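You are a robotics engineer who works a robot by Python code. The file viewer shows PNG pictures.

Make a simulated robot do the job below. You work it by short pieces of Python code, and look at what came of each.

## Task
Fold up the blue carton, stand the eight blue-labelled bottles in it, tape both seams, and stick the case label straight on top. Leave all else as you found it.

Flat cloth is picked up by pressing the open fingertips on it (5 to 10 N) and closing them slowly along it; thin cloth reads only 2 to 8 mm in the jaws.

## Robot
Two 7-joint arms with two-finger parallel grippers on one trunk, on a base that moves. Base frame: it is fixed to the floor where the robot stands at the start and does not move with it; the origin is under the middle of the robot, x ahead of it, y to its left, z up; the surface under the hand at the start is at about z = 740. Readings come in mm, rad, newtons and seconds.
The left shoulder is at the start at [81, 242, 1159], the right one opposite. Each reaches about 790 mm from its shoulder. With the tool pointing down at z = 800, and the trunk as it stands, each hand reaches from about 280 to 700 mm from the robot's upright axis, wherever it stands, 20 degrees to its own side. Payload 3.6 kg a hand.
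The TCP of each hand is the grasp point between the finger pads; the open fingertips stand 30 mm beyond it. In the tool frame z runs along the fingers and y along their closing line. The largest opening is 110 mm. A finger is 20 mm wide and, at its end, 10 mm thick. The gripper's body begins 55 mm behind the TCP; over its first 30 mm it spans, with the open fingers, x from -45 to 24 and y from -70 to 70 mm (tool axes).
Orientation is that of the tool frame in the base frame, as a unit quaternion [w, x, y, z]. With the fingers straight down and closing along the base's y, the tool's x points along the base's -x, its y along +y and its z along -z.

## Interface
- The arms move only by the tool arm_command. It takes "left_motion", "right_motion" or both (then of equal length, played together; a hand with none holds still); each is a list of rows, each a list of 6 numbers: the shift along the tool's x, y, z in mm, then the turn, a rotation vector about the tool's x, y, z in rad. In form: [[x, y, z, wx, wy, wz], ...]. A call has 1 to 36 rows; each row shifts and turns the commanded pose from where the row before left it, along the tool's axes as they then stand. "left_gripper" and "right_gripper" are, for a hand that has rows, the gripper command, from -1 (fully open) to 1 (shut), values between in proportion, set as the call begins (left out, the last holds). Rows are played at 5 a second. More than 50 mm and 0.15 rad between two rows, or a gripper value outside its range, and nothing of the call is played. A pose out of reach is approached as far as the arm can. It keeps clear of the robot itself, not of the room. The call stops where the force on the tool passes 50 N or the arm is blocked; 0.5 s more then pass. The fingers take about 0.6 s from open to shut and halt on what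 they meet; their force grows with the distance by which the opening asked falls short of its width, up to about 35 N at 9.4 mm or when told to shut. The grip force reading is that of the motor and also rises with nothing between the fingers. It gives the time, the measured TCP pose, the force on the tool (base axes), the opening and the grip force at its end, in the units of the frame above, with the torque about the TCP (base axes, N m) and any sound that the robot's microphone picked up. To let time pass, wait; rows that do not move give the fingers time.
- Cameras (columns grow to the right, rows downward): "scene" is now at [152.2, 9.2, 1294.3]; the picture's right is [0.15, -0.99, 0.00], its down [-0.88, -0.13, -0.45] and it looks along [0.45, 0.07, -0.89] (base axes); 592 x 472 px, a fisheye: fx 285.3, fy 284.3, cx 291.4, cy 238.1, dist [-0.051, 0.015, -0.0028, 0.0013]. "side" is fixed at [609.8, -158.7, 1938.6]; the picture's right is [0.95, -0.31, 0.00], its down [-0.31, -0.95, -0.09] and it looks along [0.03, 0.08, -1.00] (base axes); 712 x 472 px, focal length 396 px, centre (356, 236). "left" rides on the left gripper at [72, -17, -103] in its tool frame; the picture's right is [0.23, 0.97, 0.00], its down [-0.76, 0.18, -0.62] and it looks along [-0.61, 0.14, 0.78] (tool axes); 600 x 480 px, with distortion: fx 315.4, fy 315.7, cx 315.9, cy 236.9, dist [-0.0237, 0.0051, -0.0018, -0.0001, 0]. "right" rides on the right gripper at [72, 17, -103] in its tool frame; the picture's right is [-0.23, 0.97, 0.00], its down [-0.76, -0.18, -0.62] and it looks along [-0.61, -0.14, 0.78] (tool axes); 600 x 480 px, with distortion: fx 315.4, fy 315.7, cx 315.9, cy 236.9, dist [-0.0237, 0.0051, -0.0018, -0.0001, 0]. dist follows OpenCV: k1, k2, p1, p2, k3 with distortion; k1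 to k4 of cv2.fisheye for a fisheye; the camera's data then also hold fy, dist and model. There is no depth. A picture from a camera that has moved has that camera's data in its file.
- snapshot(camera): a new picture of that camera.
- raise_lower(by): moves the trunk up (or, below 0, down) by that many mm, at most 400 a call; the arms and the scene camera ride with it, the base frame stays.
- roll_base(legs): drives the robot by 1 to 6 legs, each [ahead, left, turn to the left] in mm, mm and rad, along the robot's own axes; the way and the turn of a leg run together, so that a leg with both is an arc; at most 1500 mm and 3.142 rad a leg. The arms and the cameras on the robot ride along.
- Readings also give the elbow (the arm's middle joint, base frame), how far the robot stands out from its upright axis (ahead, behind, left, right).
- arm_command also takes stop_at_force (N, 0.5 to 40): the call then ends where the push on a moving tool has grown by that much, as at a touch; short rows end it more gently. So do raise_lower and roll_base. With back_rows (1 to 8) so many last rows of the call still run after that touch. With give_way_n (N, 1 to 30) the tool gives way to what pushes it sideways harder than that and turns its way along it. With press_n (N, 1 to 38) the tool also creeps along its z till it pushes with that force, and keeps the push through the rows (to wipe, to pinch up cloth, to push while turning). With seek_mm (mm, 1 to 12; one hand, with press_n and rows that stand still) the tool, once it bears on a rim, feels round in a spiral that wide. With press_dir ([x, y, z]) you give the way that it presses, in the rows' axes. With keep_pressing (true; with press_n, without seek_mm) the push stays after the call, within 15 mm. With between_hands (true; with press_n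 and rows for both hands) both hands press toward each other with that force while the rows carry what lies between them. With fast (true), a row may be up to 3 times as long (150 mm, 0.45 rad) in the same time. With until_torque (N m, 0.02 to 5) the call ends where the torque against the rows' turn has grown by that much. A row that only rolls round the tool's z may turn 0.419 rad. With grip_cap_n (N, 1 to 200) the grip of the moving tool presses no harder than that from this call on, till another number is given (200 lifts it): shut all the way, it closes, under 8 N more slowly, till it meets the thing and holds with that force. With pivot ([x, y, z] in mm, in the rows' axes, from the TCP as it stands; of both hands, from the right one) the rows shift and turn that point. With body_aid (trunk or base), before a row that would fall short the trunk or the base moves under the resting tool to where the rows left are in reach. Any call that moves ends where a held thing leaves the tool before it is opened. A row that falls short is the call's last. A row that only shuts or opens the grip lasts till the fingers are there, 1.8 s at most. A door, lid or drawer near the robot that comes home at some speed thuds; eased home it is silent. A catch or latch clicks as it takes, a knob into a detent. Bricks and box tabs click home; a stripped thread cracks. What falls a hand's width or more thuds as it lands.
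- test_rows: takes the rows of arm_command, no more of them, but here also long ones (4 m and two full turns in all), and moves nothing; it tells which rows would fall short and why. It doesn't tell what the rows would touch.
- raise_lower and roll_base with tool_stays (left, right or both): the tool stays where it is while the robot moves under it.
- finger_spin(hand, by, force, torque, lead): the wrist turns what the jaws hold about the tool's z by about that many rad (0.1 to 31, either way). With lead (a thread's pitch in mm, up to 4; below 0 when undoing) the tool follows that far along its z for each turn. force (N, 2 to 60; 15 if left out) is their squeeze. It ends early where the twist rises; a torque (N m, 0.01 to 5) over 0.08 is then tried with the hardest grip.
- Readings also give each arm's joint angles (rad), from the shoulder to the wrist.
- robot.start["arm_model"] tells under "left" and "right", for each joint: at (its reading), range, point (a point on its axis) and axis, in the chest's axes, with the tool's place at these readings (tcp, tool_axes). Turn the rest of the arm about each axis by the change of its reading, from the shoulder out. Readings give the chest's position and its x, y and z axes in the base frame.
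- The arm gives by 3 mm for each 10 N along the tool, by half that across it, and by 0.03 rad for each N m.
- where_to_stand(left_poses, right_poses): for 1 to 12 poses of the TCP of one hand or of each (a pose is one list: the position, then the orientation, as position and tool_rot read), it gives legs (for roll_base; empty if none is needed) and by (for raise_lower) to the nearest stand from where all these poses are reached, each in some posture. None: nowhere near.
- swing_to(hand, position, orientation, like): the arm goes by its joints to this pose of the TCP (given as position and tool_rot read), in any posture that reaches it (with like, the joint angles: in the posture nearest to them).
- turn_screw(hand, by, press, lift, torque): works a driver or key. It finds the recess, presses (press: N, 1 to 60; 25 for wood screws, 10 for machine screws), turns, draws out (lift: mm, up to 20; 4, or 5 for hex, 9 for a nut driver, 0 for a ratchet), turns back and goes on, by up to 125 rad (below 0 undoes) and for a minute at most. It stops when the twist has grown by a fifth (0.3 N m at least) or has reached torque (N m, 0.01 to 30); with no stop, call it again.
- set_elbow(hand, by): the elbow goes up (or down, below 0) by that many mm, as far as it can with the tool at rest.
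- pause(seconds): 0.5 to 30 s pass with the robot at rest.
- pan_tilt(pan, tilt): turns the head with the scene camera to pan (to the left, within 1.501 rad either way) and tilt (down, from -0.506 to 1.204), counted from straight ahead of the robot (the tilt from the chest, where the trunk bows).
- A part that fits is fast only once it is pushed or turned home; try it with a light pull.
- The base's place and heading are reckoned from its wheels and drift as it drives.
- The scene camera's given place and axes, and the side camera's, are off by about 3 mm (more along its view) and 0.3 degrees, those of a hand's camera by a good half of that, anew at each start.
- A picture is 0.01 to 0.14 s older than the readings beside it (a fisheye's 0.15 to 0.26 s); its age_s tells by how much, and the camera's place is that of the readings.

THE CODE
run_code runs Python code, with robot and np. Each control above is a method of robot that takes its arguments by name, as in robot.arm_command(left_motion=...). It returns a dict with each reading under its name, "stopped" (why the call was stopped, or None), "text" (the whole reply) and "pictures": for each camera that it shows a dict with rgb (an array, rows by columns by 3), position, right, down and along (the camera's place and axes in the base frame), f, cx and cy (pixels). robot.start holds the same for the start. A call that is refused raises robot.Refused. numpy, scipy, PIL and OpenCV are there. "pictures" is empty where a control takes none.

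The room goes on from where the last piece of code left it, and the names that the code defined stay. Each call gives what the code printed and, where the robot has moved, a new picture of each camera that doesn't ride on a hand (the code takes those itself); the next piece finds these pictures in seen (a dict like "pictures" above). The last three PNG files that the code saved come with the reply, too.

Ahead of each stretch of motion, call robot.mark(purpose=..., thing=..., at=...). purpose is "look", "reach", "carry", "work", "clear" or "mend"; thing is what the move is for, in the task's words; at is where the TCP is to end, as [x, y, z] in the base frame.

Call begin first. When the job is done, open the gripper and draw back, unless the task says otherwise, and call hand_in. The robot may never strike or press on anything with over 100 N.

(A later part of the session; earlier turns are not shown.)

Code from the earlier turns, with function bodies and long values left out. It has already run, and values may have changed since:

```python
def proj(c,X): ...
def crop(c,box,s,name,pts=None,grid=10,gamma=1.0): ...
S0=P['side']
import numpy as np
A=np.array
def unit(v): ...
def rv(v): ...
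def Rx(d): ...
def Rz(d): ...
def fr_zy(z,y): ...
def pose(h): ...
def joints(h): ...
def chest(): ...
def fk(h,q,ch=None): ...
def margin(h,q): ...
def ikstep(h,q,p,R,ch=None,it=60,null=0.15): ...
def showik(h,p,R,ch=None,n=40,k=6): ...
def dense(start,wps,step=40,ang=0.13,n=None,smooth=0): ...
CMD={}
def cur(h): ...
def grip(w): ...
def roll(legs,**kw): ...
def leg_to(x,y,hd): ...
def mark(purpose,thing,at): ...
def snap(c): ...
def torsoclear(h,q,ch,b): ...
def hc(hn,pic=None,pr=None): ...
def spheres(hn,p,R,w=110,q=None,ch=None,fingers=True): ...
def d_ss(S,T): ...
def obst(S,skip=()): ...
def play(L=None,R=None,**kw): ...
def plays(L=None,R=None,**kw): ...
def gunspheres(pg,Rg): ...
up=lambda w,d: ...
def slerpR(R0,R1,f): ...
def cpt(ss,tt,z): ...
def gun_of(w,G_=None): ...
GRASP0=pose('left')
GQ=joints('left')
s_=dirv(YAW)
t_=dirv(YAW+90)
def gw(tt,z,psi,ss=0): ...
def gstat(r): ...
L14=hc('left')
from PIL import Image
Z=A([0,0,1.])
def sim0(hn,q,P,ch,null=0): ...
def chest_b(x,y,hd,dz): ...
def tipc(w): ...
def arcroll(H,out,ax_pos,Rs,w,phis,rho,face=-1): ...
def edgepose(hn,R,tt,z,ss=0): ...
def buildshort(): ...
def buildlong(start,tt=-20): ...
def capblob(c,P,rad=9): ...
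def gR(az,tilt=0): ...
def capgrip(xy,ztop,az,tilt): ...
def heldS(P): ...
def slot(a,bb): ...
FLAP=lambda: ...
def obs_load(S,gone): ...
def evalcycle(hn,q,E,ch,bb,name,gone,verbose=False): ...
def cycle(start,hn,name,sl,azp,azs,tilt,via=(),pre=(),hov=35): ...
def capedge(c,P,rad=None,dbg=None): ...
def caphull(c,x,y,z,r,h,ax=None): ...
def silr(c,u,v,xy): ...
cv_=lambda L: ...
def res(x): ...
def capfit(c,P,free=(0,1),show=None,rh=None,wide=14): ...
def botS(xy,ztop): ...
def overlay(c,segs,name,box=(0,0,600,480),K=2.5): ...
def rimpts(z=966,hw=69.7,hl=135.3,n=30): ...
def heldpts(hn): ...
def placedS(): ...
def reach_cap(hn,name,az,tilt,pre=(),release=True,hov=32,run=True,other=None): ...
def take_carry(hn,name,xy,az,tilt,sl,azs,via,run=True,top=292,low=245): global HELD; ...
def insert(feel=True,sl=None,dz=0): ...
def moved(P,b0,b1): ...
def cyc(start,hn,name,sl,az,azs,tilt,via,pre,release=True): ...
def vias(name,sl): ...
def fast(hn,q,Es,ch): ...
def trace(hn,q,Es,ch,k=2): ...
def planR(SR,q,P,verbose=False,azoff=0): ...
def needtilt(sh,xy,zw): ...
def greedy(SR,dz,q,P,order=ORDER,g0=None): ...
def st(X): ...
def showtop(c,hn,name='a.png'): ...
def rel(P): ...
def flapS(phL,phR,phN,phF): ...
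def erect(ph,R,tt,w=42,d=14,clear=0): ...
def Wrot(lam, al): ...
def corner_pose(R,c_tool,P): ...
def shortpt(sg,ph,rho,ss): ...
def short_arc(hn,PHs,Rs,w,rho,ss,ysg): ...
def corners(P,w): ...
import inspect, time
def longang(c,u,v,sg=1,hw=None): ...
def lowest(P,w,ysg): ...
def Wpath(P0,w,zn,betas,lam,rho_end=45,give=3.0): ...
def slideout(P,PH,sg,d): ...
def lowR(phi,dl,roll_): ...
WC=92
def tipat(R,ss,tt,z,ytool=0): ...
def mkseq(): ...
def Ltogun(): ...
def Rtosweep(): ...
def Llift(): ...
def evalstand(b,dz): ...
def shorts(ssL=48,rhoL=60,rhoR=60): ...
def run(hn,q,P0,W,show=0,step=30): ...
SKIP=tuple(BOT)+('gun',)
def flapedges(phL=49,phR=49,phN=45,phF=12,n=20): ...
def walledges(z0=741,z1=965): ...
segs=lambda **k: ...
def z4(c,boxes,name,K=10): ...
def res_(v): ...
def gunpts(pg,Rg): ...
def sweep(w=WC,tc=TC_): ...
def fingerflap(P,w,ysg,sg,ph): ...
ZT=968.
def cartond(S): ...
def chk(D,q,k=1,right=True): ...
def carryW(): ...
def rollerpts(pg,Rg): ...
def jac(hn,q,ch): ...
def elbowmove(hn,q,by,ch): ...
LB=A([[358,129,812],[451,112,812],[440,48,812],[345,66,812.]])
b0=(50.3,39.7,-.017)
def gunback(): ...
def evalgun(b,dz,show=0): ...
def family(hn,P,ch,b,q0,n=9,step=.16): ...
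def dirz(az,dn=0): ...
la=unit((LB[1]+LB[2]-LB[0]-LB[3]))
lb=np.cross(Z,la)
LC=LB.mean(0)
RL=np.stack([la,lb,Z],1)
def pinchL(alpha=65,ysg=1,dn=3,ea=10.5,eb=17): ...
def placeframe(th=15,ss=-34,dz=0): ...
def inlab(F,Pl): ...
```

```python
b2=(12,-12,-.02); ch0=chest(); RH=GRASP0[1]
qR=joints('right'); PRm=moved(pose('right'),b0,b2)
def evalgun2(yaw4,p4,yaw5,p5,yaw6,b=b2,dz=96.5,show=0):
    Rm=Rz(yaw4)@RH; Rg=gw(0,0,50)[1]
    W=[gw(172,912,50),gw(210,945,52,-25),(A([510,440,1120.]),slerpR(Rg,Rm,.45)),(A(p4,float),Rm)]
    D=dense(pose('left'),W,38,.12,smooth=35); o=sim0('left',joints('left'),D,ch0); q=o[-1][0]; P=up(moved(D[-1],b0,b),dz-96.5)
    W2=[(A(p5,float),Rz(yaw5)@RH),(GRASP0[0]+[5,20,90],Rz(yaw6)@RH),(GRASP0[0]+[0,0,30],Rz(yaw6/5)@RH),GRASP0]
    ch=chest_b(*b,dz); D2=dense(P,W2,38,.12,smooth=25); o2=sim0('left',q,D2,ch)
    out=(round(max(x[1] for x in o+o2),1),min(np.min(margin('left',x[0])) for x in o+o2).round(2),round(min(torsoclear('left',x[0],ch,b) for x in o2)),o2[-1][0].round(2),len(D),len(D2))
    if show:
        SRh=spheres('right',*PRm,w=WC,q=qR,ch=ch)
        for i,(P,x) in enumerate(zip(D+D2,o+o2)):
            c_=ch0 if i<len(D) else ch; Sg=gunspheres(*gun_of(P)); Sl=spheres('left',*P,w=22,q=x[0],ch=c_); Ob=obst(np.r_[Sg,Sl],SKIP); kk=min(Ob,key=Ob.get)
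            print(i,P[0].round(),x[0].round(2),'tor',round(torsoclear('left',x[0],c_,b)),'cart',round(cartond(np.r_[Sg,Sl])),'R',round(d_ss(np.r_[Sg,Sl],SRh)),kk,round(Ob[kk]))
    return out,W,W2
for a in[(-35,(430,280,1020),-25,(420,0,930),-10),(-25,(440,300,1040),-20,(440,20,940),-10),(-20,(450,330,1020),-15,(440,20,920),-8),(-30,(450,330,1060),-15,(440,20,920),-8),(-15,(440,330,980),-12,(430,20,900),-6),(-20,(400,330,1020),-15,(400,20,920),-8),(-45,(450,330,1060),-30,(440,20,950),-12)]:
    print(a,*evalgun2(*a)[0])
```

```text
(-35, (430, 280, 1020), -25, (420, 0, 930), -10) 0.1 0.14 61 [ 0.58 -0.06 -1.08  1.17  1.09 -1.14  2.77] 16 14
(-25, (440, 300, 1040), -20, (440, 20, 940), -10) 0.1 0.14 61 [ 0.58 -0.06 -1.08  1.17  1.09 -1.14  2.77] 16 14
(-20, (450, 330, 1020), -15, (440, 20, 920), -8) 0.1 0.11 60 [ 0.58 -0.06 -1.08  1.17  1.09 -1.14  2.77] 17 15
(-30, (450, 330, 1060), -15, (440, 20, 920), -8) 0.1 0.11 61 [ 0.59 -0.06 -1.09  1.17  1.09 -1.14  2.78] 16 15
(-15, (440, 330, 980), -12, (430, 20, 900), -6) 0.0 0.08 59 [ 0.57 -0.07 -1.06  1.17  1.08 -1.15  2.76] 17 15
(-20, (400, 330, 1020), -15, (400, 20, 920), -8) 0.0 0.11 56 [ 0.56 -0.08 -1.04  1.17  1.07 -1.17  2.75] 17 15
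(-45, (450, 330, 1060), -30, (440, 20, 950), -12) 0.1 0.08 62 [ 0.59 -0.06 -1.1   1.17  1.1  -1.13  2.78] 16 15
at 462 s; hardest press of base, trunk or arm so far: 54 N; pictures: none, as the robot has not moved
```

```python
out,GW1,GW2=evalgun2(-25,(450,310,1030),-20,(435,20,935),-10,show=1); print(out)
```

```text
0 [ 611.  454. 1101.] [ 0.32  0.87  0.14  1.77  1.54 -1.09  0.74] tor 262 cart 25 R 534 table 169
1 [ 597.  473. 1119.] [ 0.27  0.94  0.21  1.79  1.61 -1.12  0.74] tor 269 cart 49 R 549 table 185
2 [ 582.  475. 1126.] [ 0.25  1.02  0.21  1.83  1.66 -1.19  0.89] tor 276 cart 47 R 545 table 193
3 [ 569.  469. 1125.] [ 0.23  1.09  0.19  1.86  1.71 -1.25  1.05] tor 273 cart 37 R 533 table 195
4 [ 555.  462. 1124.] [ 0.23  1.17  0.16  1.89  1.77 -1.31  1.19] tor 270 cart 29 R 521 table 199
5 [ 542.  456. 1123.] [ 0.24  1.24  0.12  1.91  1.85 -1.36  1.32] tor 267 cart 40 R 510 table 205
6 [ 529.  449. 1122.] [ 0.27  1.31  0.06  1.92  1.94 -1.41  1.43] tor 262 cart 62 R 497 table 213
7 [ 516.  442. 1120.] [ 0.34  1.37 -0.03  1.92  2.03 -1.46  1.53] tor 258 cart 82 R 482 disp 222
8 [ 506.  429. 1113.] [ 0.47  1.37 -0.18  1.93  2.1  -1.55  1.66] tor 257 cart 87 R 464 disp 210
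9 [ 497.  413. 1101.] [ 0.59  1.32 -0.3   1.93  2.15 -1.66  1.8 ] tor 257 cart 89 R 443 disp 196
10 [ 490.  396. 1089.] [ 0.67  1.28 -0.39  1.92  2.21 -1.76  1.94] tor 258 cart 88 R 423 disp 185
11 [ 482.  378. 1077.] [ 0.73  1.23 -0.47  1.91  2.27 -1.84  2.07] tor 259 cart 85 R 403 disp 179
12 [ 474.  361. 1066.] [ 0.77  1.19 -0.54  1.9   2.33 -1.9   2.18] tor 260 cart 82 R 383 disp 177
13 [ 466.  344. 1054.] [ 0.81  1.15 -0.61  1.87  2.38 -1.94  2.28] tor 260 cart 80 R 364 disp 180
14 [ 458.  327. 1042.] [ 0.83  1.11 -0.68  1.85  2.44 -1.97  2.37] tor 261 cart 79 R 345 disp 185
15 [ 450.  310. 1030.] [ 0.84  1.07 -0.73  1.82  2.49 -1.98  2.45] tor 261 cart 79 R 327 disp 181
16 [ 416.  222. 1016.] [ 0.84  0.98 -0.76  1.83  2.39 -1.94  2.5 ] tor 255 cart 98 R 252 disp 160
17 [ 419.  187. 1002.] [ 0.83  0.89 -0.79  1.84  2.3  -1.89  2.55] tor 244 cart 92 R 218 disp 146
18 [422. 152. 988.] [ 0.83  0.8  -0.82  1.83  2.21 -1.86  2.6 ] tor 233 cart 85 R 185 disp 132
19 [426. 117. 974.] [ 0.83  0.7  -0.85  1.8   2.11 -1.82  2.64] tor 220 cart 74 R 153 disp 118
20 [429.  82. 960.] [ 0.83  0.61 -0.88  1.76  2.02 -1.79  2.67] tor 207 cart 63 R 125 disp 105
21 [432.  47. 946.] [ 0.83  0.51 -0.91  1.71  1.94 -1.76  2.69] tor 193 cart 54 R 100 disp 98
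22 [432.  12. 932.] [ 0.82  0.42 -0.94  1.66  1.85 -1.72  2.71] tor 179 cart 51 R 82 disp 89
23 [424. -22. 918.] [ 0.79  0.34 -0.97  1.63  1.74 -1.67  2.75] tor 161 cart 59 R 73 disp 76
24 [414. -56. 904.] [ 0.76  0.26 -1.    1.6   1.63 -1.61  2.8 ] tor 142 cart 75 R 76 disp 62
25 [405. -90. 891.] [ 0.74  0.17 -1.03  1.55  1.52 -1.56  2.83] tor 123 cart 96 R 66 disp 56
26 [ 396. -124.  877.] [ 0.72  0.09 -1.05  1.48  1.41 -1.5   2.86] tor 102 cart 108 R 33 disp 68
27 [ 390. -148.  853.] [ 0.68  0.02 -1.07  1.4   1.29 -1.41  2.86] tor 84 cart 120 R 20 table 72
28 [ 387. -159.  817.] [ 0.62 -0.02 -1.08  1.29  1.17 -1.28  2.84] tor 70 cart 131 R 37 table 36
29 [ 386. -162.  780.] [ 0.58 -0.06 -1.08  1.17  1.09 -1.14  2.77] tor 61 cart 138 R 68 table -1
(np.float64(0.1), np.float64(0.14), 61, array([ 0.58, -0.06, -1.08,  1.17,  1.09, -1.14,  2.77]), 16, 14)
at 462 s; hardest press of base, trunk or arm so far: 54 N; pictures: none, as the robot has not moved
```

```python
def camat(hn,P,c0):
    p0,R0=pose(hn); d=dict(c0); M=P[1]@R0.T
    d['position']=P[0]+M@(A(c0['position'])-p0)
    for k in('right','down','along'): d[k]=M@A(c0[k])
    return d
cl=hc('left'); D=dense(pose('left'),GW1,38,.12,smooth=35)
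for i,P in enumerate(D):
    c=camat('left',P,cl); X=A([cpt(0,138.5,960),cpt(0,138.5,915)]); print(i,st(c['position']),c['position'][2].round(),proj(c,X).round().tolist())
```

```text
0 [-144.   263.6] 1108.0 [[359.0, -269.0], [444.0, -339.0]]
1 [-158.6  282.2] 1126.0 [[344.0, -292.0], [421.0, -360.0]]
2 [-171.5  281.9] 1146.0 [[342.0, -214.0], [403.0, -253.0]]
3 [-181.4  273.1] 1159.0 [[334.0, -135.0], [384.0, -158.0]]
4 [-189.6  264.8] 1172.0 [[322.0, -76.0], [365.0, -90.0]]
5 [-196.3  257. ] 1184.0 [[307.0, -29.0], [344.0, -38.0]]
6 [-201.5  249.9] 1195.0 [[290.0, 9.0], [323.0, 3.0]]
7 [-204.9  242.6] 1204.0 [[271.0, 42.0], [301.0, 38.0]]
8 [-204.5  230.7] 1208.0 [[249.0, 74.0], [279.0, 71.0]]
9 [-200.7  214.8] 1205.0 [[226.0, 105.0], [255.0, 103.0]]
10 [-195.8  199. ] 1201.0 [[201.0, 135.0], [230.0, 132.0]]
11 [-190.1  183.8] 1195.0 [[173.0, 164.0], [204.0, 160.0]]
12 [-183.9  169.1] 1188.0 [[141.0, 193.0], [174.0, 188.0]]
13 [-177.3  154.7] 1179.0 [[103.0, 224.0], [140.0, 216.0]]
14 [-170.6  140.8] 1168.0 [[57.0, 258.0], [100.0, 247.0]]
15 [-164.   127.3] 1156.0 [[-3.0, 300.0], [51.0, 283.0]]
at 462 s; hardest press of base, trunk or arm so far: 54 N; pictures: none, as the robot has not moved
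```

```python
Rm=GW1[-1][1]; Pv=(D[10][0]+[0,22,0],D[10][1])
W1=[GW1[0],GW1[1],(GW1[2][0]+[0,12,0],GW1[2][1]),Pv]
Dl=dense(pose('left'),W1,38,.12,smooth=35)
PRw=(A([560,-120,1130.]),gR(50,38)); Dr=dense(cur('right'),[PRw],n=len(Dl))
ch=chest(); o=sim0('left',joints('left'),Dl,ch); oR=sim0('right',joints('right'),Dr,ch); print(len(Dl),o[-1][0],oR[-1][0],[round(cartond(gunspheres(*gun_of(P)))) for P in Dl])
mark('carry','tape gun',list(GRASP0[0]))
r=plays(L=Dl,R=Dr,rg=grip(0)); gstat(r)
cl=hc('left'); cr=hc('right'); cs=snap('scene')
crop(cl,(60,40,360,260),4,'b.png',pts=A([cpt(a,138.5,z) for a in(-24,24) for z in(966,916)]),grid=10,gamma=.7)
Image.fromarray(cr['rgb']).resize((1200,960),Image.BICUBIC).save('c.png')
```

```text
11 [ 0.63  1.31 -0.35  1.87  2.24 -1.75  1.87] [ 1.65  0.91 -1.48  1.93  1.82 -1.17  0.47] [25, 49, 49, 40, 34, 44, 64, 85, 89, 89, 88]
test 11 rows: every row is in reach
t 464.3 stopped: None left joints allow a turn about the tool's z of: [5.585, -1.222] right joints allow a turn about the tool's z of: [2.618, -3.491] hardest press of base, trunk or arm so far: 54 N stops so far: 2, the hardest at 52 N
  left [491.5, 419.2, 1089.7] F [0.2, 0.4, -3.3] T [0.32, -0.08, -0.02] open 21.9 34.8 q [ 0.61  1.32 -0.34  1.88  2.23 -1.75  1.87]
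  right [560.5, -119.6, 1130.0] F [0.2, 0.0, 1.1] T [0.06, -0.01, 0.03] open 0.1 26.6 q [ 1.64  0.92 -1.46  1.94  1.81 -1.18  0.48]
   err left [1.99 1.59 0.43] 0.009
   err right [0.5 0.4 0. ] 0.005
roller [-246.2   95.2  996.3] 22.2 Fgun(s,t,z) [0.2 0.4 0.8] T [0.32, -0.08, -0.02] Fhold [0.2 0.  1.1] open 21.9 elbow [182.4, 578.7, 1191.8] {}
at 464 s; hardest press of base, trunk or arm so far: 54 N; pictures: scene, side, b.png, c.png
```

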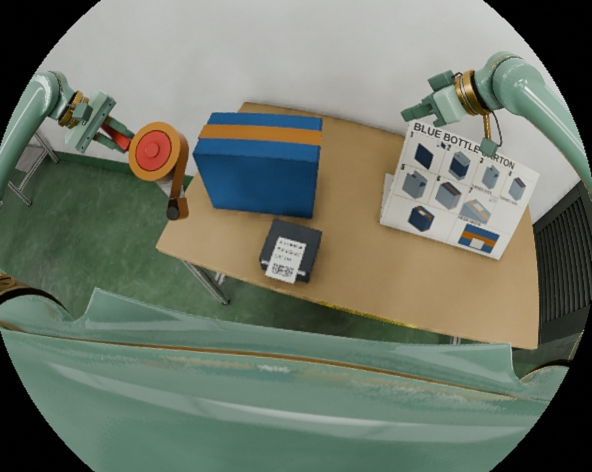

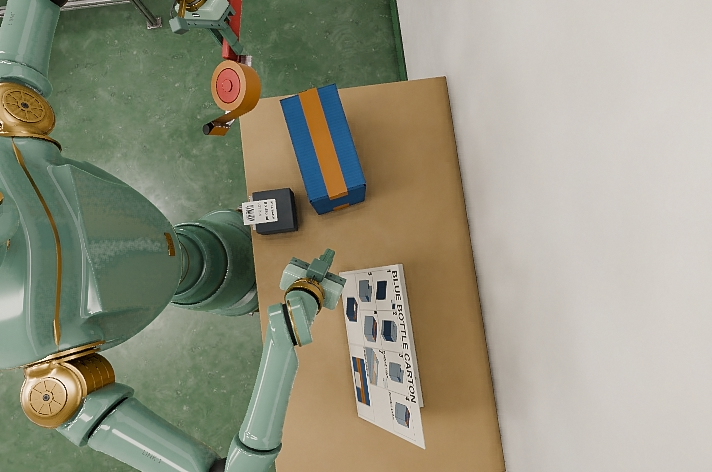

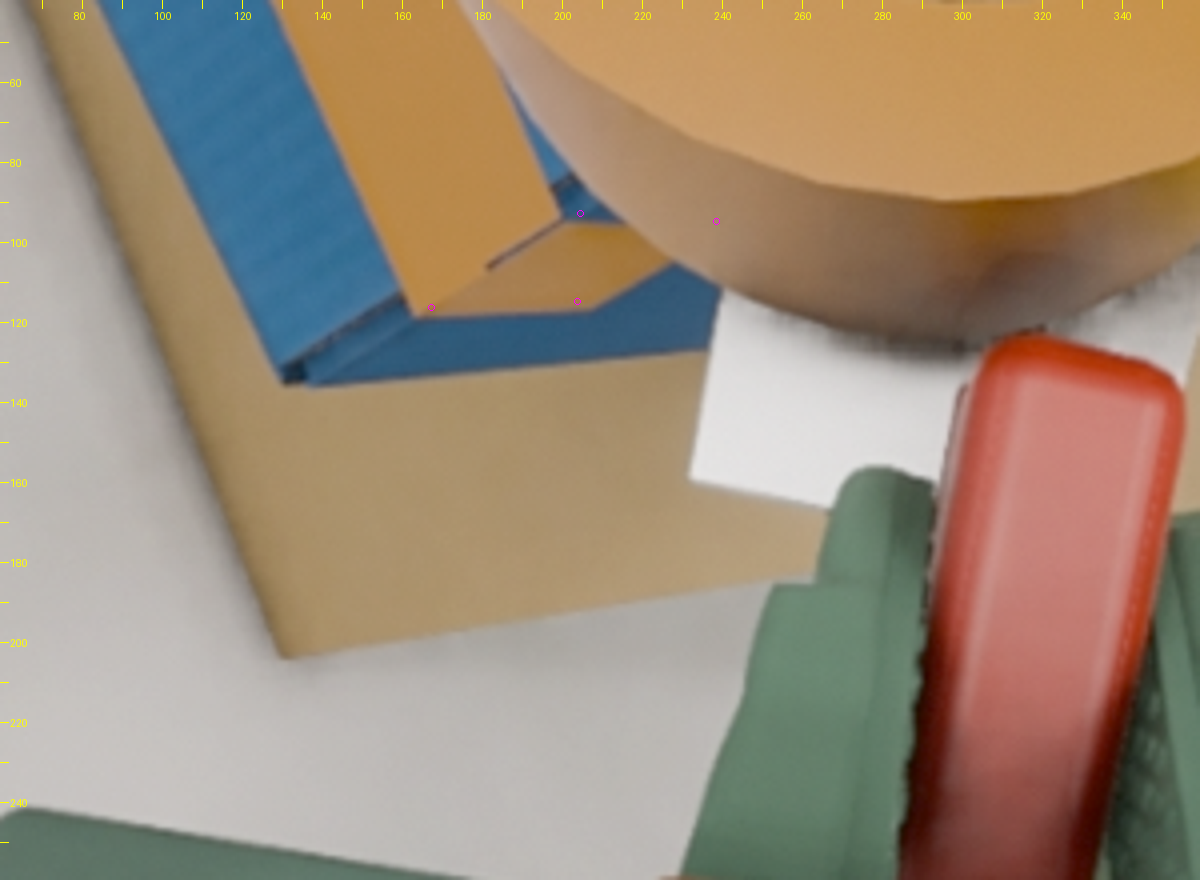

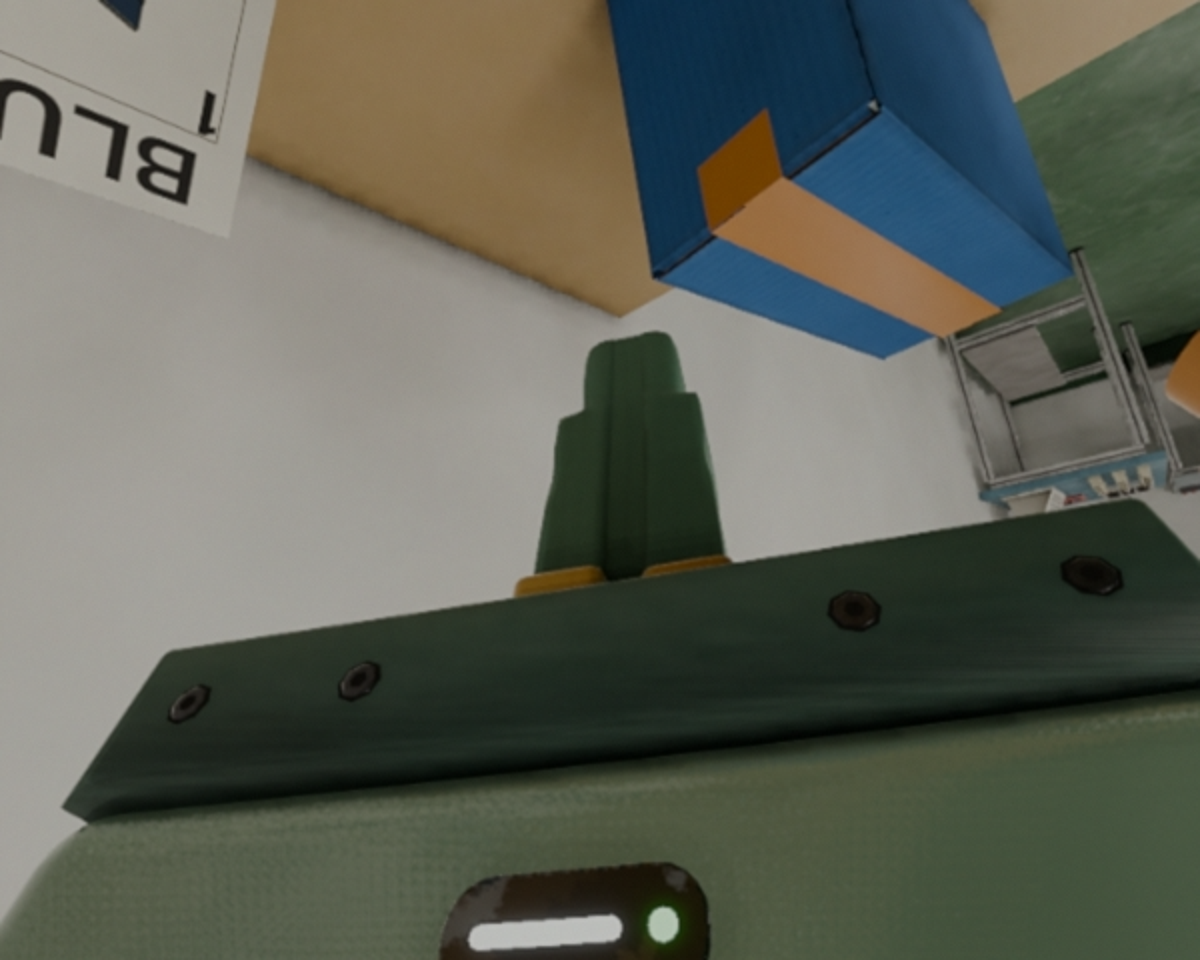

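```python
mark('carry','tape gun',list(GRASP0[0]))
r=roll([leg_to(*b2)]); bb=tuple(r['robot x, y, heading']); print(bb)
CMD.clear(); ch=chest(); l0=pose('left')
W2=[(A([432,230,1010.]),Rz(-25)@RH),(A([432,20,935.]),Rz(-20)@RH),(GRASP0[0]+[5,20,90],Rz(-10)@RH),(GRASP0[0]+[0,2,28],Rz(-2)@RH)]
D2=dense(l0,W2,40,.12,smooth=30); o2=sim0('left',joints('left'),D2,ch); SRh=spheres('right',*pose('right'),w=0,q=joints('right'),ch=ch)
for i,(P,x) in enumerate(zip(D2,o2)):
    Sg=gunspheres(*gun_of(P)); Sl=spheres('left',*P,w=22,q=x[0],ch=ch); Ob=obst(np.r_[Sg,Sl],SKIP); kk=min(Ob,key=Ob.get)
    print(i,P[0].round(),x[0].round(2),'tor',round(torsoclear('left',x[0],ch,bb)),'cart',round(cartond(np.r_[Sg,Sl])),'R',round(d_ss(np.r_[Sg,Sl],SRh)),kk,round(Ob[kk]))
cr=hc('right'); cs=snap('scene')
def topedges(): 
    L=np.linspace(-1,1,24); return [cpt(a*72.6,b_*136.8,ZT-1) for a in(-1,1) for b_ in L]+[cpt(b_*72.6,a*133,ZT) for a in(-1,1) for b_ in L[::2]]
overlay(cr,[(topedges(),(255,0,255)),(walledges(),(255,255,0))],'c.png',box=(280,0,600,240),K=4)
```

```text
t 465.7 stopped: None hardest press of base, trunk or arm so far: 54 N stops so far: 2, the hardest at 52 N
  left [452.4, 365.7, 1089.1] F [0.3, 0.3, -4.2] T [0.34, -0.02, -0.02] open 21.9 34.4 q [ 0.62  1.32 -0.34  1.88  2.23 -1.75  1.87]
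  right [520.7, -173.3, 1130.9] F [-0.2, -0.5, 0.2] T [0.03, 0.0, 0.0] open 0.1 26.2 q [ 1.64  0.92 -1.46  1.94  1.81 -1.18  0.48]
  base [12.1, -10.5, -0.029]
(12.1, -10.5, -0.029)
0 [ 448.  339. 1074.] [ 0.69  1.24 -0.44  1.88  2.26 -1.83  2.02] tor 262 cart 104 R 353 disp 168
1 [ 444.  312. 1058.] [ 0.76  1.17 -0.53  1.87  2.3  -1.9   2.16] tor 262 cart 99 R 329 disp 168
2 [ 440.  286. 1042.] [ 0.8   1.1  -0.61  1.84  2.34 -1.94  2.28] tor 262 cart 94 R 307 disp 170
3 [ 436.  259. 1027.] [ 0.83  1.03 -0.69  1.81  2.37 -1.96  2.38] tor 260 cart 85 R 286 disp 165
4 [ 433.  231. 1012.] [ 0.86  0.96 -0.75  1.76  2.4  -1.97  2.47] tor 258 cart 80 R 265 disp 156
5 [432. 196. 998.] [ 0.84  0.88 -0.78  1.78  2.32 -1.92  2.52] tor 250 cart 78 R 241 disp 142
6 [432. 159. 985.] [ 0.83  0.8  -0.81  1.79  2.22 -1.88  2.57] tor 238 cart 76 R 217 disp 129
7 [432. 122. 972.] [ 0.83  0.71 -0.84  1.78  2.12 -1.84  2.62] tor 224 cart 67 R 197 disp 116
8 [432.  85. 958.] [ 0.82  0.61 -0.87  1.76  2.03 -1.8   2.66] tor 209 cart 60 R 182 disp 103
9 [432.  48. 945.] [ 0.82  0.52 -0.9   1.72  1.94 -1.76  2.7 ] tor 193 cart 54 R 173 disp 97
10 [429.  12. 932.] [ 0.81  0.42 -0.93  1.68  1.84 -1.72  2.73] tor 176 cart 54 R 154 disp 89
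11 [421. -24. 917.] [ 0.78  0.34 -0.96  1.65  1.72 -1.67  2.77] tor 158 cart 62 R 134 disp 75
12 [412. -59. 903.] [ 0.76  0.25 -1.    1.61  1.61 -1.61  2.82] tor 139 cart 78 R 119 disp 61
13 [403. -95. 889.] [ 0.73  0.16 -1.03  1.56  1.5  -1.56  2.85] tor 119 cart 98 R 113 disp 57
14 [ 394. -129.  873.] [ 0.71  0.07 -1.05  1.48  1.39 -1.49  2.87] tor 99 cart 110 R 119 disp 70
15 [ 389. -149.  845.] [ 0.66  0.01 -1.07  1.39  1.26 -1.39  2.86] tor 81 cart 122 R 139 table 64
16 [ 386. -160.  808.] [ 0.6  -0.03 -1.08  1.28  1.13 -1.25  2.84] tor 66 cart 134 R 165 table 27
at 466 s; hardest press of base, trunk or arm so far: 54 N; pictures: scene, side, c.png
```

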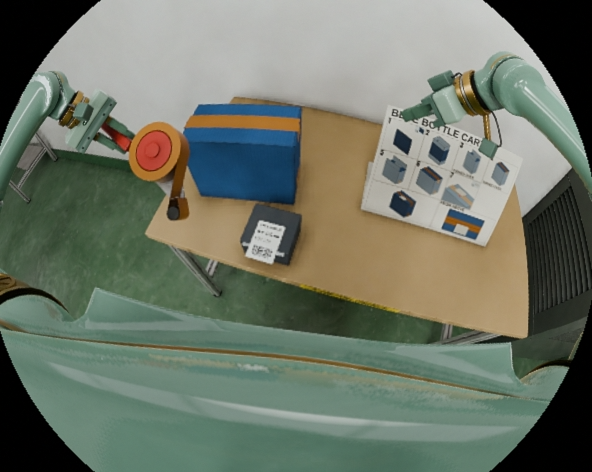

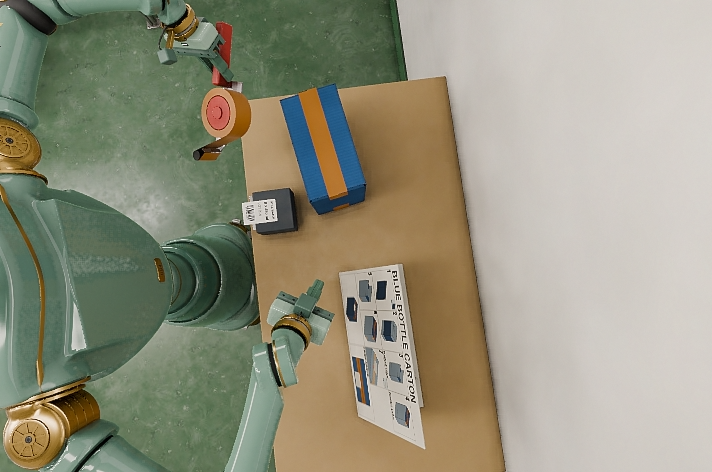

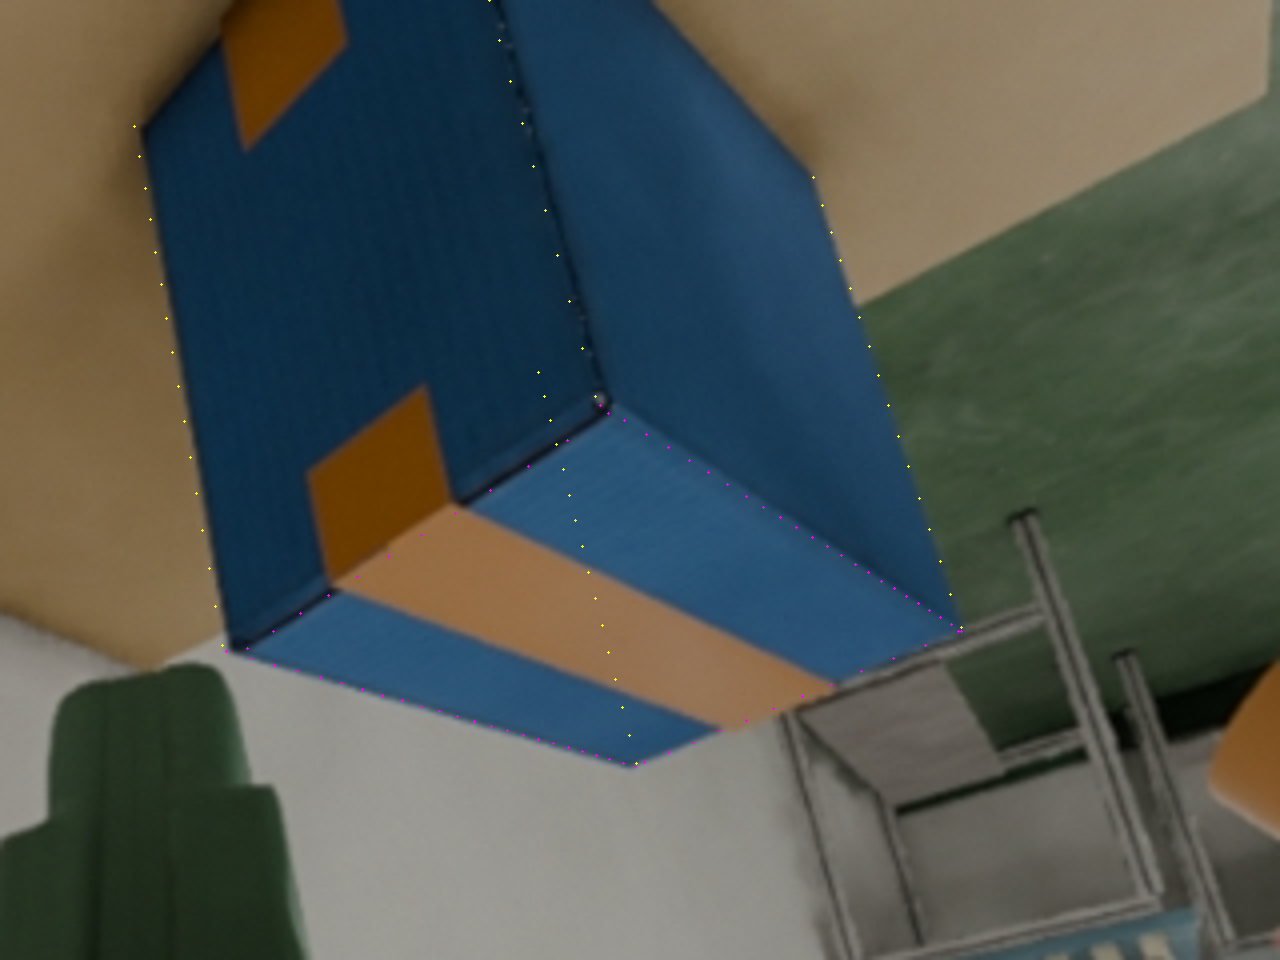

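```python
GH=(GRASP0[0]+[2,3,0],RH)
W2=[(A([432,230,1010.]),Rz(-25)@RH),(A([432,20,935.]),Rz(-20)@RH),(GH[0]+[5,20,90],Rz(-10)@RH),(GH[0]+[0,1,30],Rz(-2)@RH)]
D2=dense(cur('left'),W2,40,.12,smooth=30)+[up(GH,16),up(GH,9)]
mark('carry','tape gun',list(GH[0]))
r=plays(L=D2)
if r['stopped'] is None:
    r=play(L=[up(GH,d) for d in(6,3,1,-1,-2.5)],stop_at_force=3); print(r['left_force'],r['left_torque'],pose('left')[0])
cd=snap('side'); cl=hc('left')
Image.fromarray(np.hstack([cd['rgb'][230:420,220:400],S0['rgb'][230:420,220:400]])).resize((1440,760),Image.BICUBIC).save('a.png')
Image.fromarray(np.hstack([cl['rgb'],L14['rgb']])).resize((1500,600),Image.BICUBIC).save('b.png')
```

```text
test 19 rows: every row is in reach
t 470.6 stopped: None left joints allow a turn about the tool's z of: [6.109, -0.175] hardest press of base, trunk or arm so far: 54 N stops so far: 2, the hardest at 52 N
  left [387.3, -159.3, 789.6] F [0.3, 0.1, -4.9] T [0.34, 0.09, -0.05] open 21.9 35.0 q [ 0.59 -0.04 -1.09  1.23  1.1  -1.18  2.83]
   err left [-0.5  0.1  1. ] 0.003
t 471.9 stopped: None left joints allow a turn about the tool's z of: [6.109, -0.349] hardest press of base, trunk or arm so far: 54 N stops so far: 2, the hardest at 52 N
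  left [387.0, -158.7, 778.7] F [0.1, -0.1, -1.0] T [0.25, -0.01, -0.04] open 21.9 35.2 q [ 0.59 -0.04 -1.09  1.18  1.09 -1.14  2.78]
   err left [-0.8  0.7  1.6] 0.003
[0.1, -0.1, -1.0] [0.25, -0.01, -0.04] [ 387.  -158.7  778.7]
at 472 s; hardest press of base, trunk or arm so far: 54 N; pictures: scene, side, a.png, b.png
```

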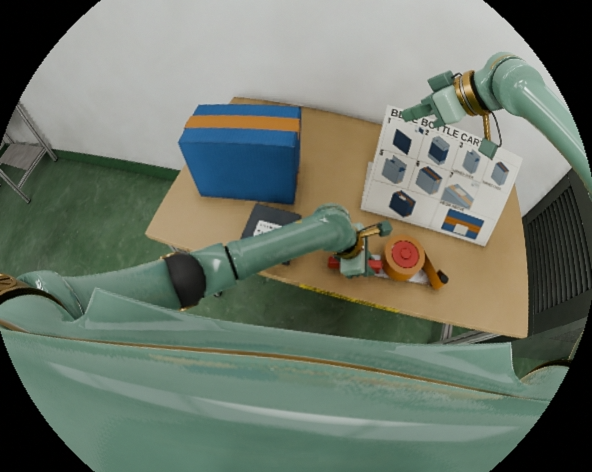

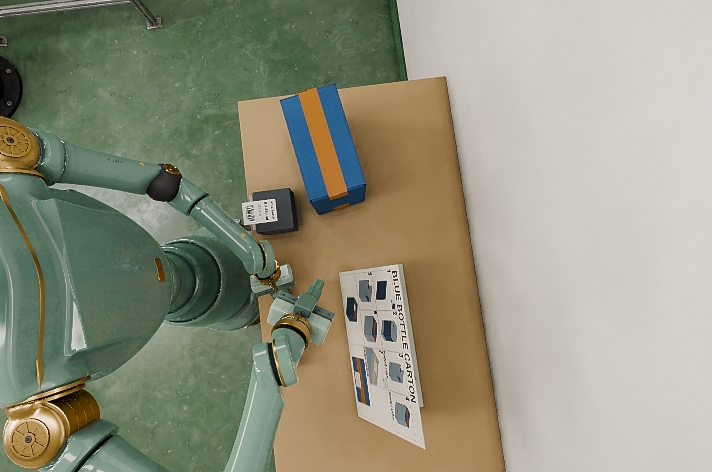

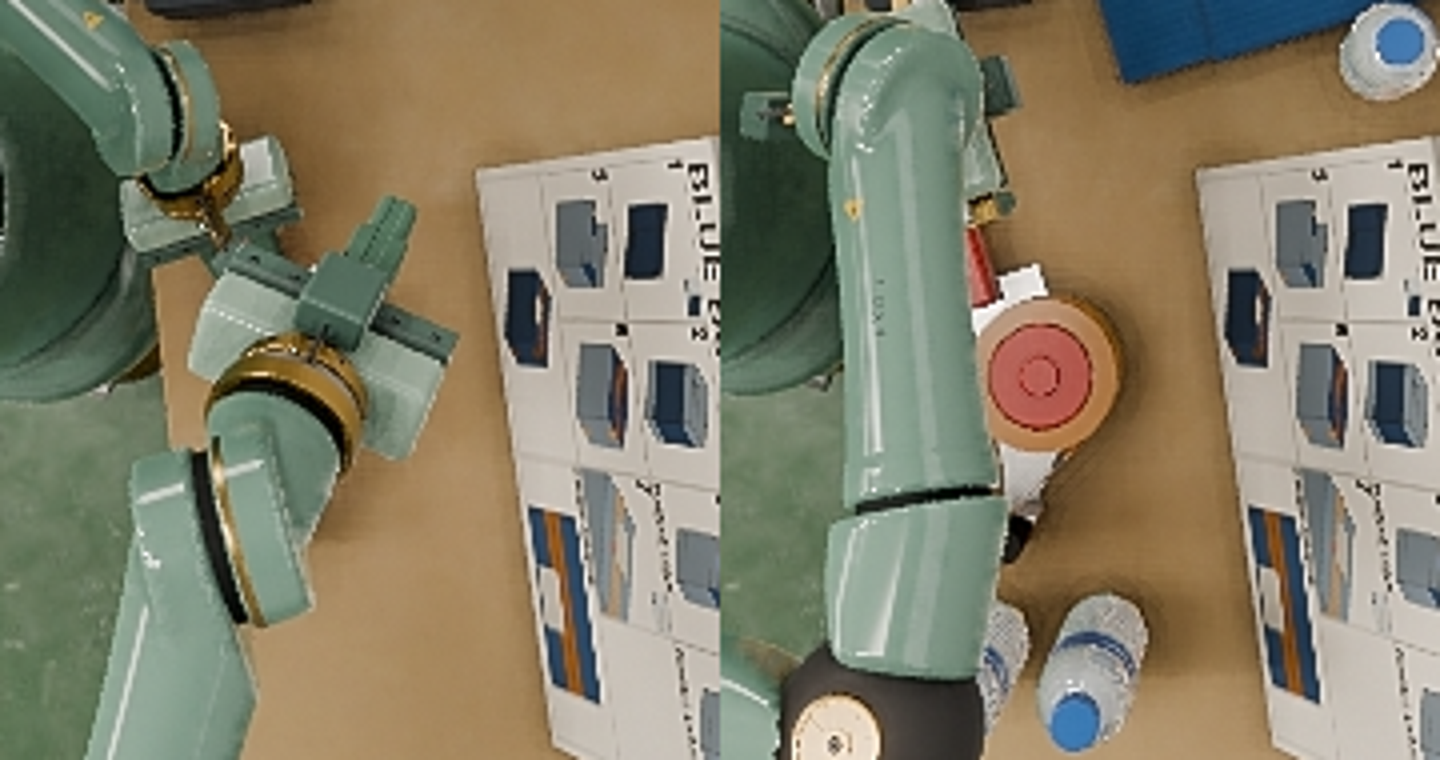

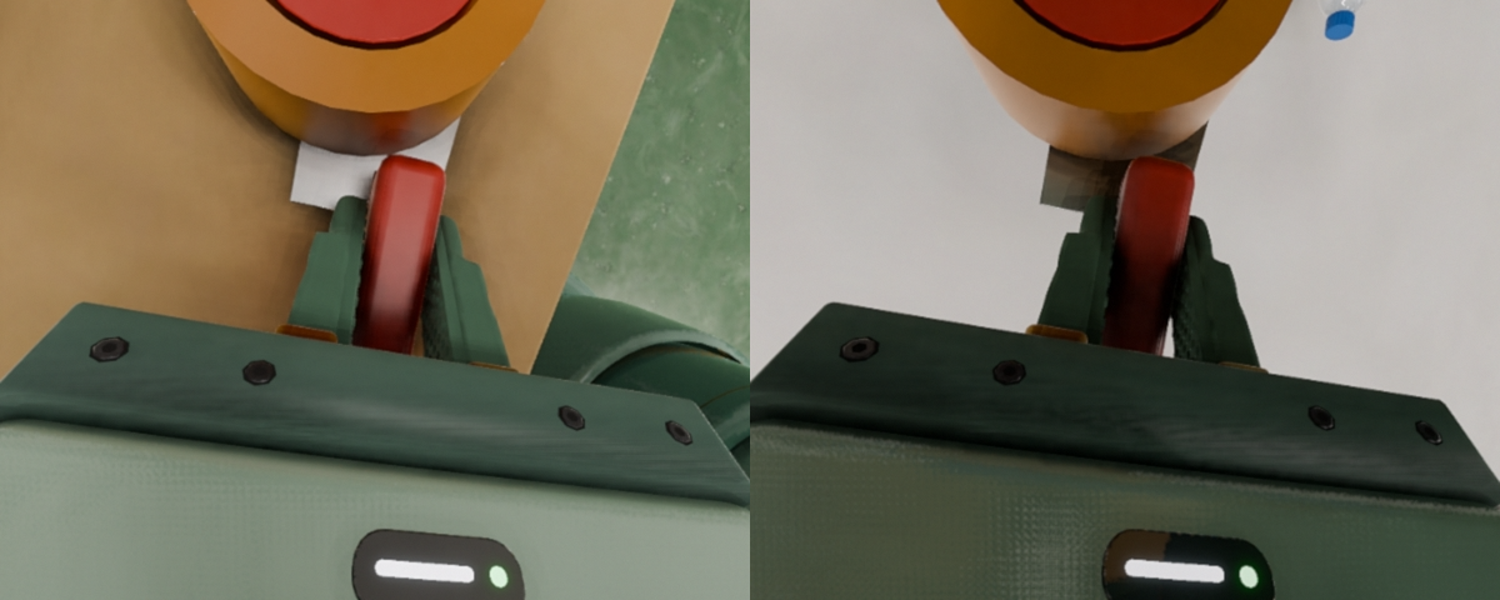

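```python
ch=chest(); l0=pose('left')
Pl=pinchL(65,1); PK=inlab((LC,RL),Pl); PKa=(PK[0]-PK[1][:,2]*48+Z*14,PK[1])
def tolabel(v1=(378,-10,905),v2=(335,190,880),f1=.25,f2=.8):
    return [(l0[0]-l0[1][:,2]*70+Z*8,l0[1]),(A(v1,float),slerpR(l0[1],PK[1],f1)),(A(v2,float),slerpR(l0[1],PK[1],f2)),PKa]
D=dense(l0,tolabel(),38,.12,smooth=30); o=sim0('left',joints('left'),D+[PK],ch); SGh=gunspheres(*gun_of(l0))
for i,(P,x) in enumerate(zip(D+[PK],o)):
    Sl=spheres('left',*P,w=40,q=x[0],ch=ch); Ob=obst(Sl,SKIP)
    print(i,P[0].round(),x[0].round(2),'e%.1f'%x[1],'tor',round(torsoclear('left',x[0],ch,bb)),'gun',round(d_ss(Sl,SGh)),'disp',round(Ob['disp']),'table',round(Ob['table']),fk('left',x[0],ch)[2][3].round())
q=o[-1][0]; PP=inlab(placeframe(),Pl)
W=[(PK[0]-la*25+Z*15,PK[1]),(PK[0]-la*30+[0,20,80],PK[1]),(A([420,170,1010.]),slerpR(PK[1],PP[1],.55)),up(PP,35),PP]
D=dense(PK,W,38,.12,smooth=30); o=sim0('left',q,D,ch)
for i,(P,x) in enumerate(zip(D,o)):
    Sl=spheres('left',*P,w=0,q=x[0],ch=ch)
    print(i,P[0].round(),x[0].round(2),'e%.1f'%x[1],'tor',round(torsoclear('left',x[0],ch,bb)),'cart',round(cartond(Sl)),fk('left',x[0],ch)[2][3].round())
```

```text
0 [ 387. -139.  811.] [ 0.59  0.04 -1.07  1.37  1.13 -1.26  2.89] e0.0 tor 77 gun 6 disp 84 table 42 [231. 213. 988.]
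1 [ 387. -118.  840.] [ 0.6   0.11 -1.05  1.52  1.18 -1.36  2.98] e0.0 tor 89 gun 30 disp 83 table 71 [234. 236. 989.]
2 [385. -93. 859.] [ 0.46  0.11 -0.83  1.63  1.24 -1.54  2.98] e0.0 tor 82 gun 45 disp 76 table 88 [200. 239. 971.]
3 [383. -66. 874.] [ 0.31  0.03 -0.57  1.72  1.31 -1.77  2.98] e0.0 tor 63 gun 58 disp 75 table 102 [161. 223. 956.]
4 [380. -38. 889.] [ 0.17 -0.18 -0.25  1.79  1.36 -2.13  2.98] e0.0 tor 0 gun 76 disp 76 table 116 [122. 165. 954.]
5 [378. -12. 901.] [ 0.14 -0.38  0.05  1.84  1.47 -2.52  2.98] e12.4 tor -52 gun 96 disp 68 table 127 [111. 114. 968.]
6 [373.  12. 902.] [ 0.18  0.13 -0.31  1.86  1.66 -1.91  2.98] e0.1 tor 91 gun 109 disp 57 table 127 [127. 262. 950.]
7 [368.  35. 899.] [ 0.45  0.66 -0.85  1.86  1.82 -1.14  2.98] e0.0 tor 176 gun 121 disp 49 table 124 [ 185.  400. 1019.]
8 [363.  57. 897.] [ 0.44  0.75 -0.88  1.86  1.96 -1.04  2.98] e0.0 tor 191 gun 136 disp 45 table 120 [ 175.  423. 1033.]
9 [359.  80. 894.] [ 0.37  0.8  -0.83  1.84  2.1  -1.02  2.92] e0.0 tor 204 gun 153 disp 42 table 117 [ 158.  437. 1037.]
10 [354. 103. 891.] [ 0.29  0.84 -0.77  1.82  2.24 -1.02  2.86] e0.0 tor 217 gun 170 disp 42 table 114 [ 141.  448. 1042.]
11 [349. 126. 888.] [ 0.22  0.88 -0.72  1.79  2.38 -1.03  2.8 ] e0.0 tor 228 gun 189 disp 43 table 112 [ 125.  457. 1047.]
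12 [344. 149. 885.] [ 0.15  0.91 -0.67  1.75  2.52 -1.06  2.76] e0.0 tor 239 gun 208 disp 45 table 106 [ 111.  464. 1052.]
13 [339. 171. 882.] [ 0.08  0.93 -0.62  1.71  2.66 -1.1   2.74] e0.0 tor 249 gun 228 disp 49 table 103 [  98.  470. 1057.]
14 [336. 187. 876.] [ 0.03  0.93 -0.59  1.65  2.77 -1.14  2.73] e0.0 tor 253 gun 241 disp 50 table 96 [  89.  471. 1056.]
15 [339. 189. 861.] [ 0.02  0.89 -0.59  1.58  2.84 -1.16  2.75] e0.0 tor 250 gun 238 disp 42 table 79 [  85.  461. 1045.]
16 [342. 188. 846.] [-0.01  0.8  -0.53  1.5   2.84 -1.21  2.82] e0.1 tor 238 gun 232 disp 36 table 63 [  77.  444. 1027.]
17 [345. 187. 830.] [-0.04  0.71 -0.47  1.41  2.84 -1.26  2.89] e0.1 tor 222 gun 227 disp 33 table 49 [  69.  424. 1010.]
18 [357. 140. 814.] [ 0.03  0.6  -0.53  1.36  2.75 -1.19  2.87] e0.0 tor 200 gun 177 disp 11 table 24 [ 83. 395. 990.]
0 [335. 148. 837.] [-0.07  0.68 -0.5   1.53  2.75 -1.12  2.87] e0.0 tor 213 cart 148 [  60.  417. 1005.]
1 [329. 158. 870.] [-0.13  0.77 -0.46  1.67  2.76 -1.06  2.9 ] e0.0 tor 223 cart 154 [  50.  440. 1024.]
2 [332. 165. 897.] [-0.18  0.83 -0.41  1.79  2.76 -0.97  2.92] e0.0 tor 225 cart 156 [  43.  454. 1039.]
3 [342. 167. 912.] [-0.24  0.85 -0.36  1.89  2.71 -0.79  2.9 ] e0.0 tor 218 cart 162 [  31.  458. 1045.]
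4 [353. 167. 926.] [-0.29  0.85 -0.32  1.98  2.65 -0.61  2.89] e0.0 tor 205 cart 166 [  22.  460. 1049.]
5 [364. 168. 939.] [-0.32  0.86 -0.3   2.06  2.58 -0.41  2.89] e0.0 tor 191 cart 168 [  17.  462. 1052.]
6 [375. 168. 953.] [-0.32  0.88 -0.32  2.15  2.51 -0.2   2.88] e0.1 tor 174 cart 155 [  18.  466. 1056.]
7 [386. 168. 967.] [-0.29  0.91 -0.37  2.22  2.44  0.04  2.86] e0.1 tor 155 cart 143 [  27.  472. 1061.]
8 [397. 169. 981.] [-0.22  0.95 -0.45  2.29  2.41  0.29  2.8 ] e0.0 tor 136 cart 131 [  42.  477. 1065.]
9 [408. 169. 994.] [-0.14  0.95 -0.54  2.35  2.41  0.54  2.69] e0.0 tor 117 cart 121 [  57.  477. 1063.]
10 [ 420.  169. 1007.] [-0.05  0.91 -0.59  2.39  2.41  0.77  2.54] e0.0 tor 100 cart 111 [  71.  467. 1050.]
11 [ 437.  164. 1012.] [ 0.04  0.81 -0.64  2.39  2.39  0.97  2.39] e0.1 tor 87 cart 96 [  87.  443. 1027.]
12 [ 457.  158. 1014.] [ 0.11  0.67 -0.67  2.35  2.32  1.15  2.26] e0.1 tor 79 cart 79 [ 103.  410. 1002.]
13 [ 476.  151. 1016.] [ 0.18  0.54 -0.69  2.28  2.23  1.31  2.15] e0.0 tor 76 cart 63 [121. 374. 982.]
14 [ 496.  145. 1018.] [ 0.24  0.41 -0.69  2.2   2.12  1.44  2.06] e0.0 tor 77 cart 48 [139. 336. 969.]
15 [ 515.  138. 1021.] [ 0.3   0.29 -0.69  2.1   2.    1.55  2.  ] e0.0 tor 77 cart 39 [157. 299. 963.]
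16 [ 535.  131. 1023.] [ 0.36  0.17 -0.68  1.98  1.87  1.64  1.96] e0.0 tor 76 cart 37 [176. 263. 963.]
17 [ 551.  126. 1018.] [ 0.41  0.07 -0.67  1.84  1.75  1.7   1.96] e0.0 tor 73 cart 31 [190. 231. 967.]
18 [555. 125. 990.] [ 0.41  0.08 -0.69  1.76  1.75  1.65  2.07] e0.0 tor 76 cart 3 [188. 235. 966.]
at 472 s; hardest press of base, trunk or arm so far: 54 N; pictures: none, as the robot has not moved
```

```python
for al in(50,58,65,72):
    P=inlab((LC,RL),pinchL(al,1)); F=family('left',P,ch,bb,[0.03,0.6,-0.53,1.36,2.7,-1.19,2.87],n=4,step=.05)
    q=max(F,key=lambda q:np.min(margin('left',q))); print(al,q.round(2),np.min(margin('left',q)).round(2),round(torsoclear('left',q,ch,bb)))
def tol2(al,v1,v2,pitch1,roll1,pitch2,roll2,yaw1,yaw2):
    PK=inlab((LC,RL),pinchL(al,1)); PKa=(PK[0]-PK[1][:,2]*48+Z*14,PK[1])
    Rf=lambda pit,ro,ya:Rz(ya)@Rx(-pit)@l0[1]@Rz(-ro)
    return [(l0[0]-l0[1][:,2]*48+Z*10,l0[1]),(A(v1,float),Rf(pitch1,roll1,yaw1)),(A(v2,float),Rf(pitch2,roll2,yaw2)),PKa,PK]
print((Rx(-52)@l0[1]@Rz(-90)).round(2))
rng=np.random.default_rng(0); res=[]; t0=time.time()
for it in range(60):
    a=(58,(380+rng.uniform(-15,25),rng.uniform(-70,0),rng.uniform(870,910)),(rng.uniform(320,370),rng.uniform(120,180),rng.uniform(865,890)),rng.uniform(-5,15),rng.uniform(20,60),rng.uniform(15,40),rng.uniform(70,90),rng.uniform(-5,10),rng.uniform(5,22))
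    D=dense(l0,tol2(*a),40,.13,smooth=25); o=sim0('left',joints('left'),D,ch)
    m=min(np.min(margin('left',x[0])) for x in o); tc=min(torsoclear('left',x[0],ch,bb) for x in o); ds=min(obst(spheres('left',*P,w=40),SKIP)['disp'] for P in D[:-2])
    res.append((round(float(m),3),round(tc),round(ds),len(D),a,o[-1][0].round(2)))
    if time.time()-t0>40: break
res.sort(key=lambda x:-x[0])
for x in res[:6]: print(x[:4],[np.round(v).tolist() for v in x[4]],x[5])
```

```text
50 [-0.19  0.5  -0.35  1.51  2.65 -0.94  2.75] 0.21 171
58 [-0.09  0.55 -0.42  1.44  2.67 -1.08  2.84] 0.16 188
65 [ 0.02  0.6  -0.52  1.36  2.74 -1.2   2.88] 0.12 198
72 [ 0.14  0.62 -0.63  1.27  2.8  -1.32  2.92] 0.06 205
[[ 1.    0.01  0.  ]
 [ 0.   -0.05 -1.  ]
 [-0.01  1.   -0.05]]
(0.02, -63, 22, 20) [58, [390.0, -51.0, 872.0], [321.0, 169.0, 888.0], 7.0, 49.0, 29.0, 89.0, 7.0, 5.0] [ 1.15 -0.16  2.55  1.44  0.44 -2.84  2.82]
(0.02, -58, 34, 20) [58, [399.0, -68.0, 899.0], [329.0, 172.0, 879.0], 1.0, 37.0, 16.0, 72.0, 5.0, 16.0] [ 1.15 -0.16  2.55  1.44  0.44 -2.84  2.82]
(0.02, -60, 24, 21) [58, [390.0, -43.0, 910.0], [369.0, 161.0, 881.0], 9.0, 36.0, 18.0, 84.0, 3.0, 10.0] [ 1.15 -0.16  2.55  1.44  0.44 -2.84  2.82]
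(0.02, -58, 33, 21) [58, [384.0, -8.0, 907.0], [338.0, 154.0, 873.0], 7.0, 34.0, 25.0, 88.0, -2.0, 16.0] [-0.05  0.61 -0.52  1.44  2.78 -1.03  2.75]
(0.02, -62, 32, 20) [58, [368.0, -12.0, 901.0], [332.0, 173.0, 866.0], 2.0, 26.0, 26.0, 86.0, -2.0, 6.0] [-0.05  0.61 -0.52  1.44  2.78 -1.03  2.75]
(0.02, -64, 22, 21) [58, [381.0, -56.0, 874.0], [349.0, 138.0, 882.0], -1.0, 58.0, 24.0, 72.0, 4.0, 21.0] [ 1.15 -0.16  2.55  1.44  0.44 -2.84  2.82]
at 472 s; hardest press of base, trunk or arm so far: 54 N; pictures: none, as the robot has not moved
```

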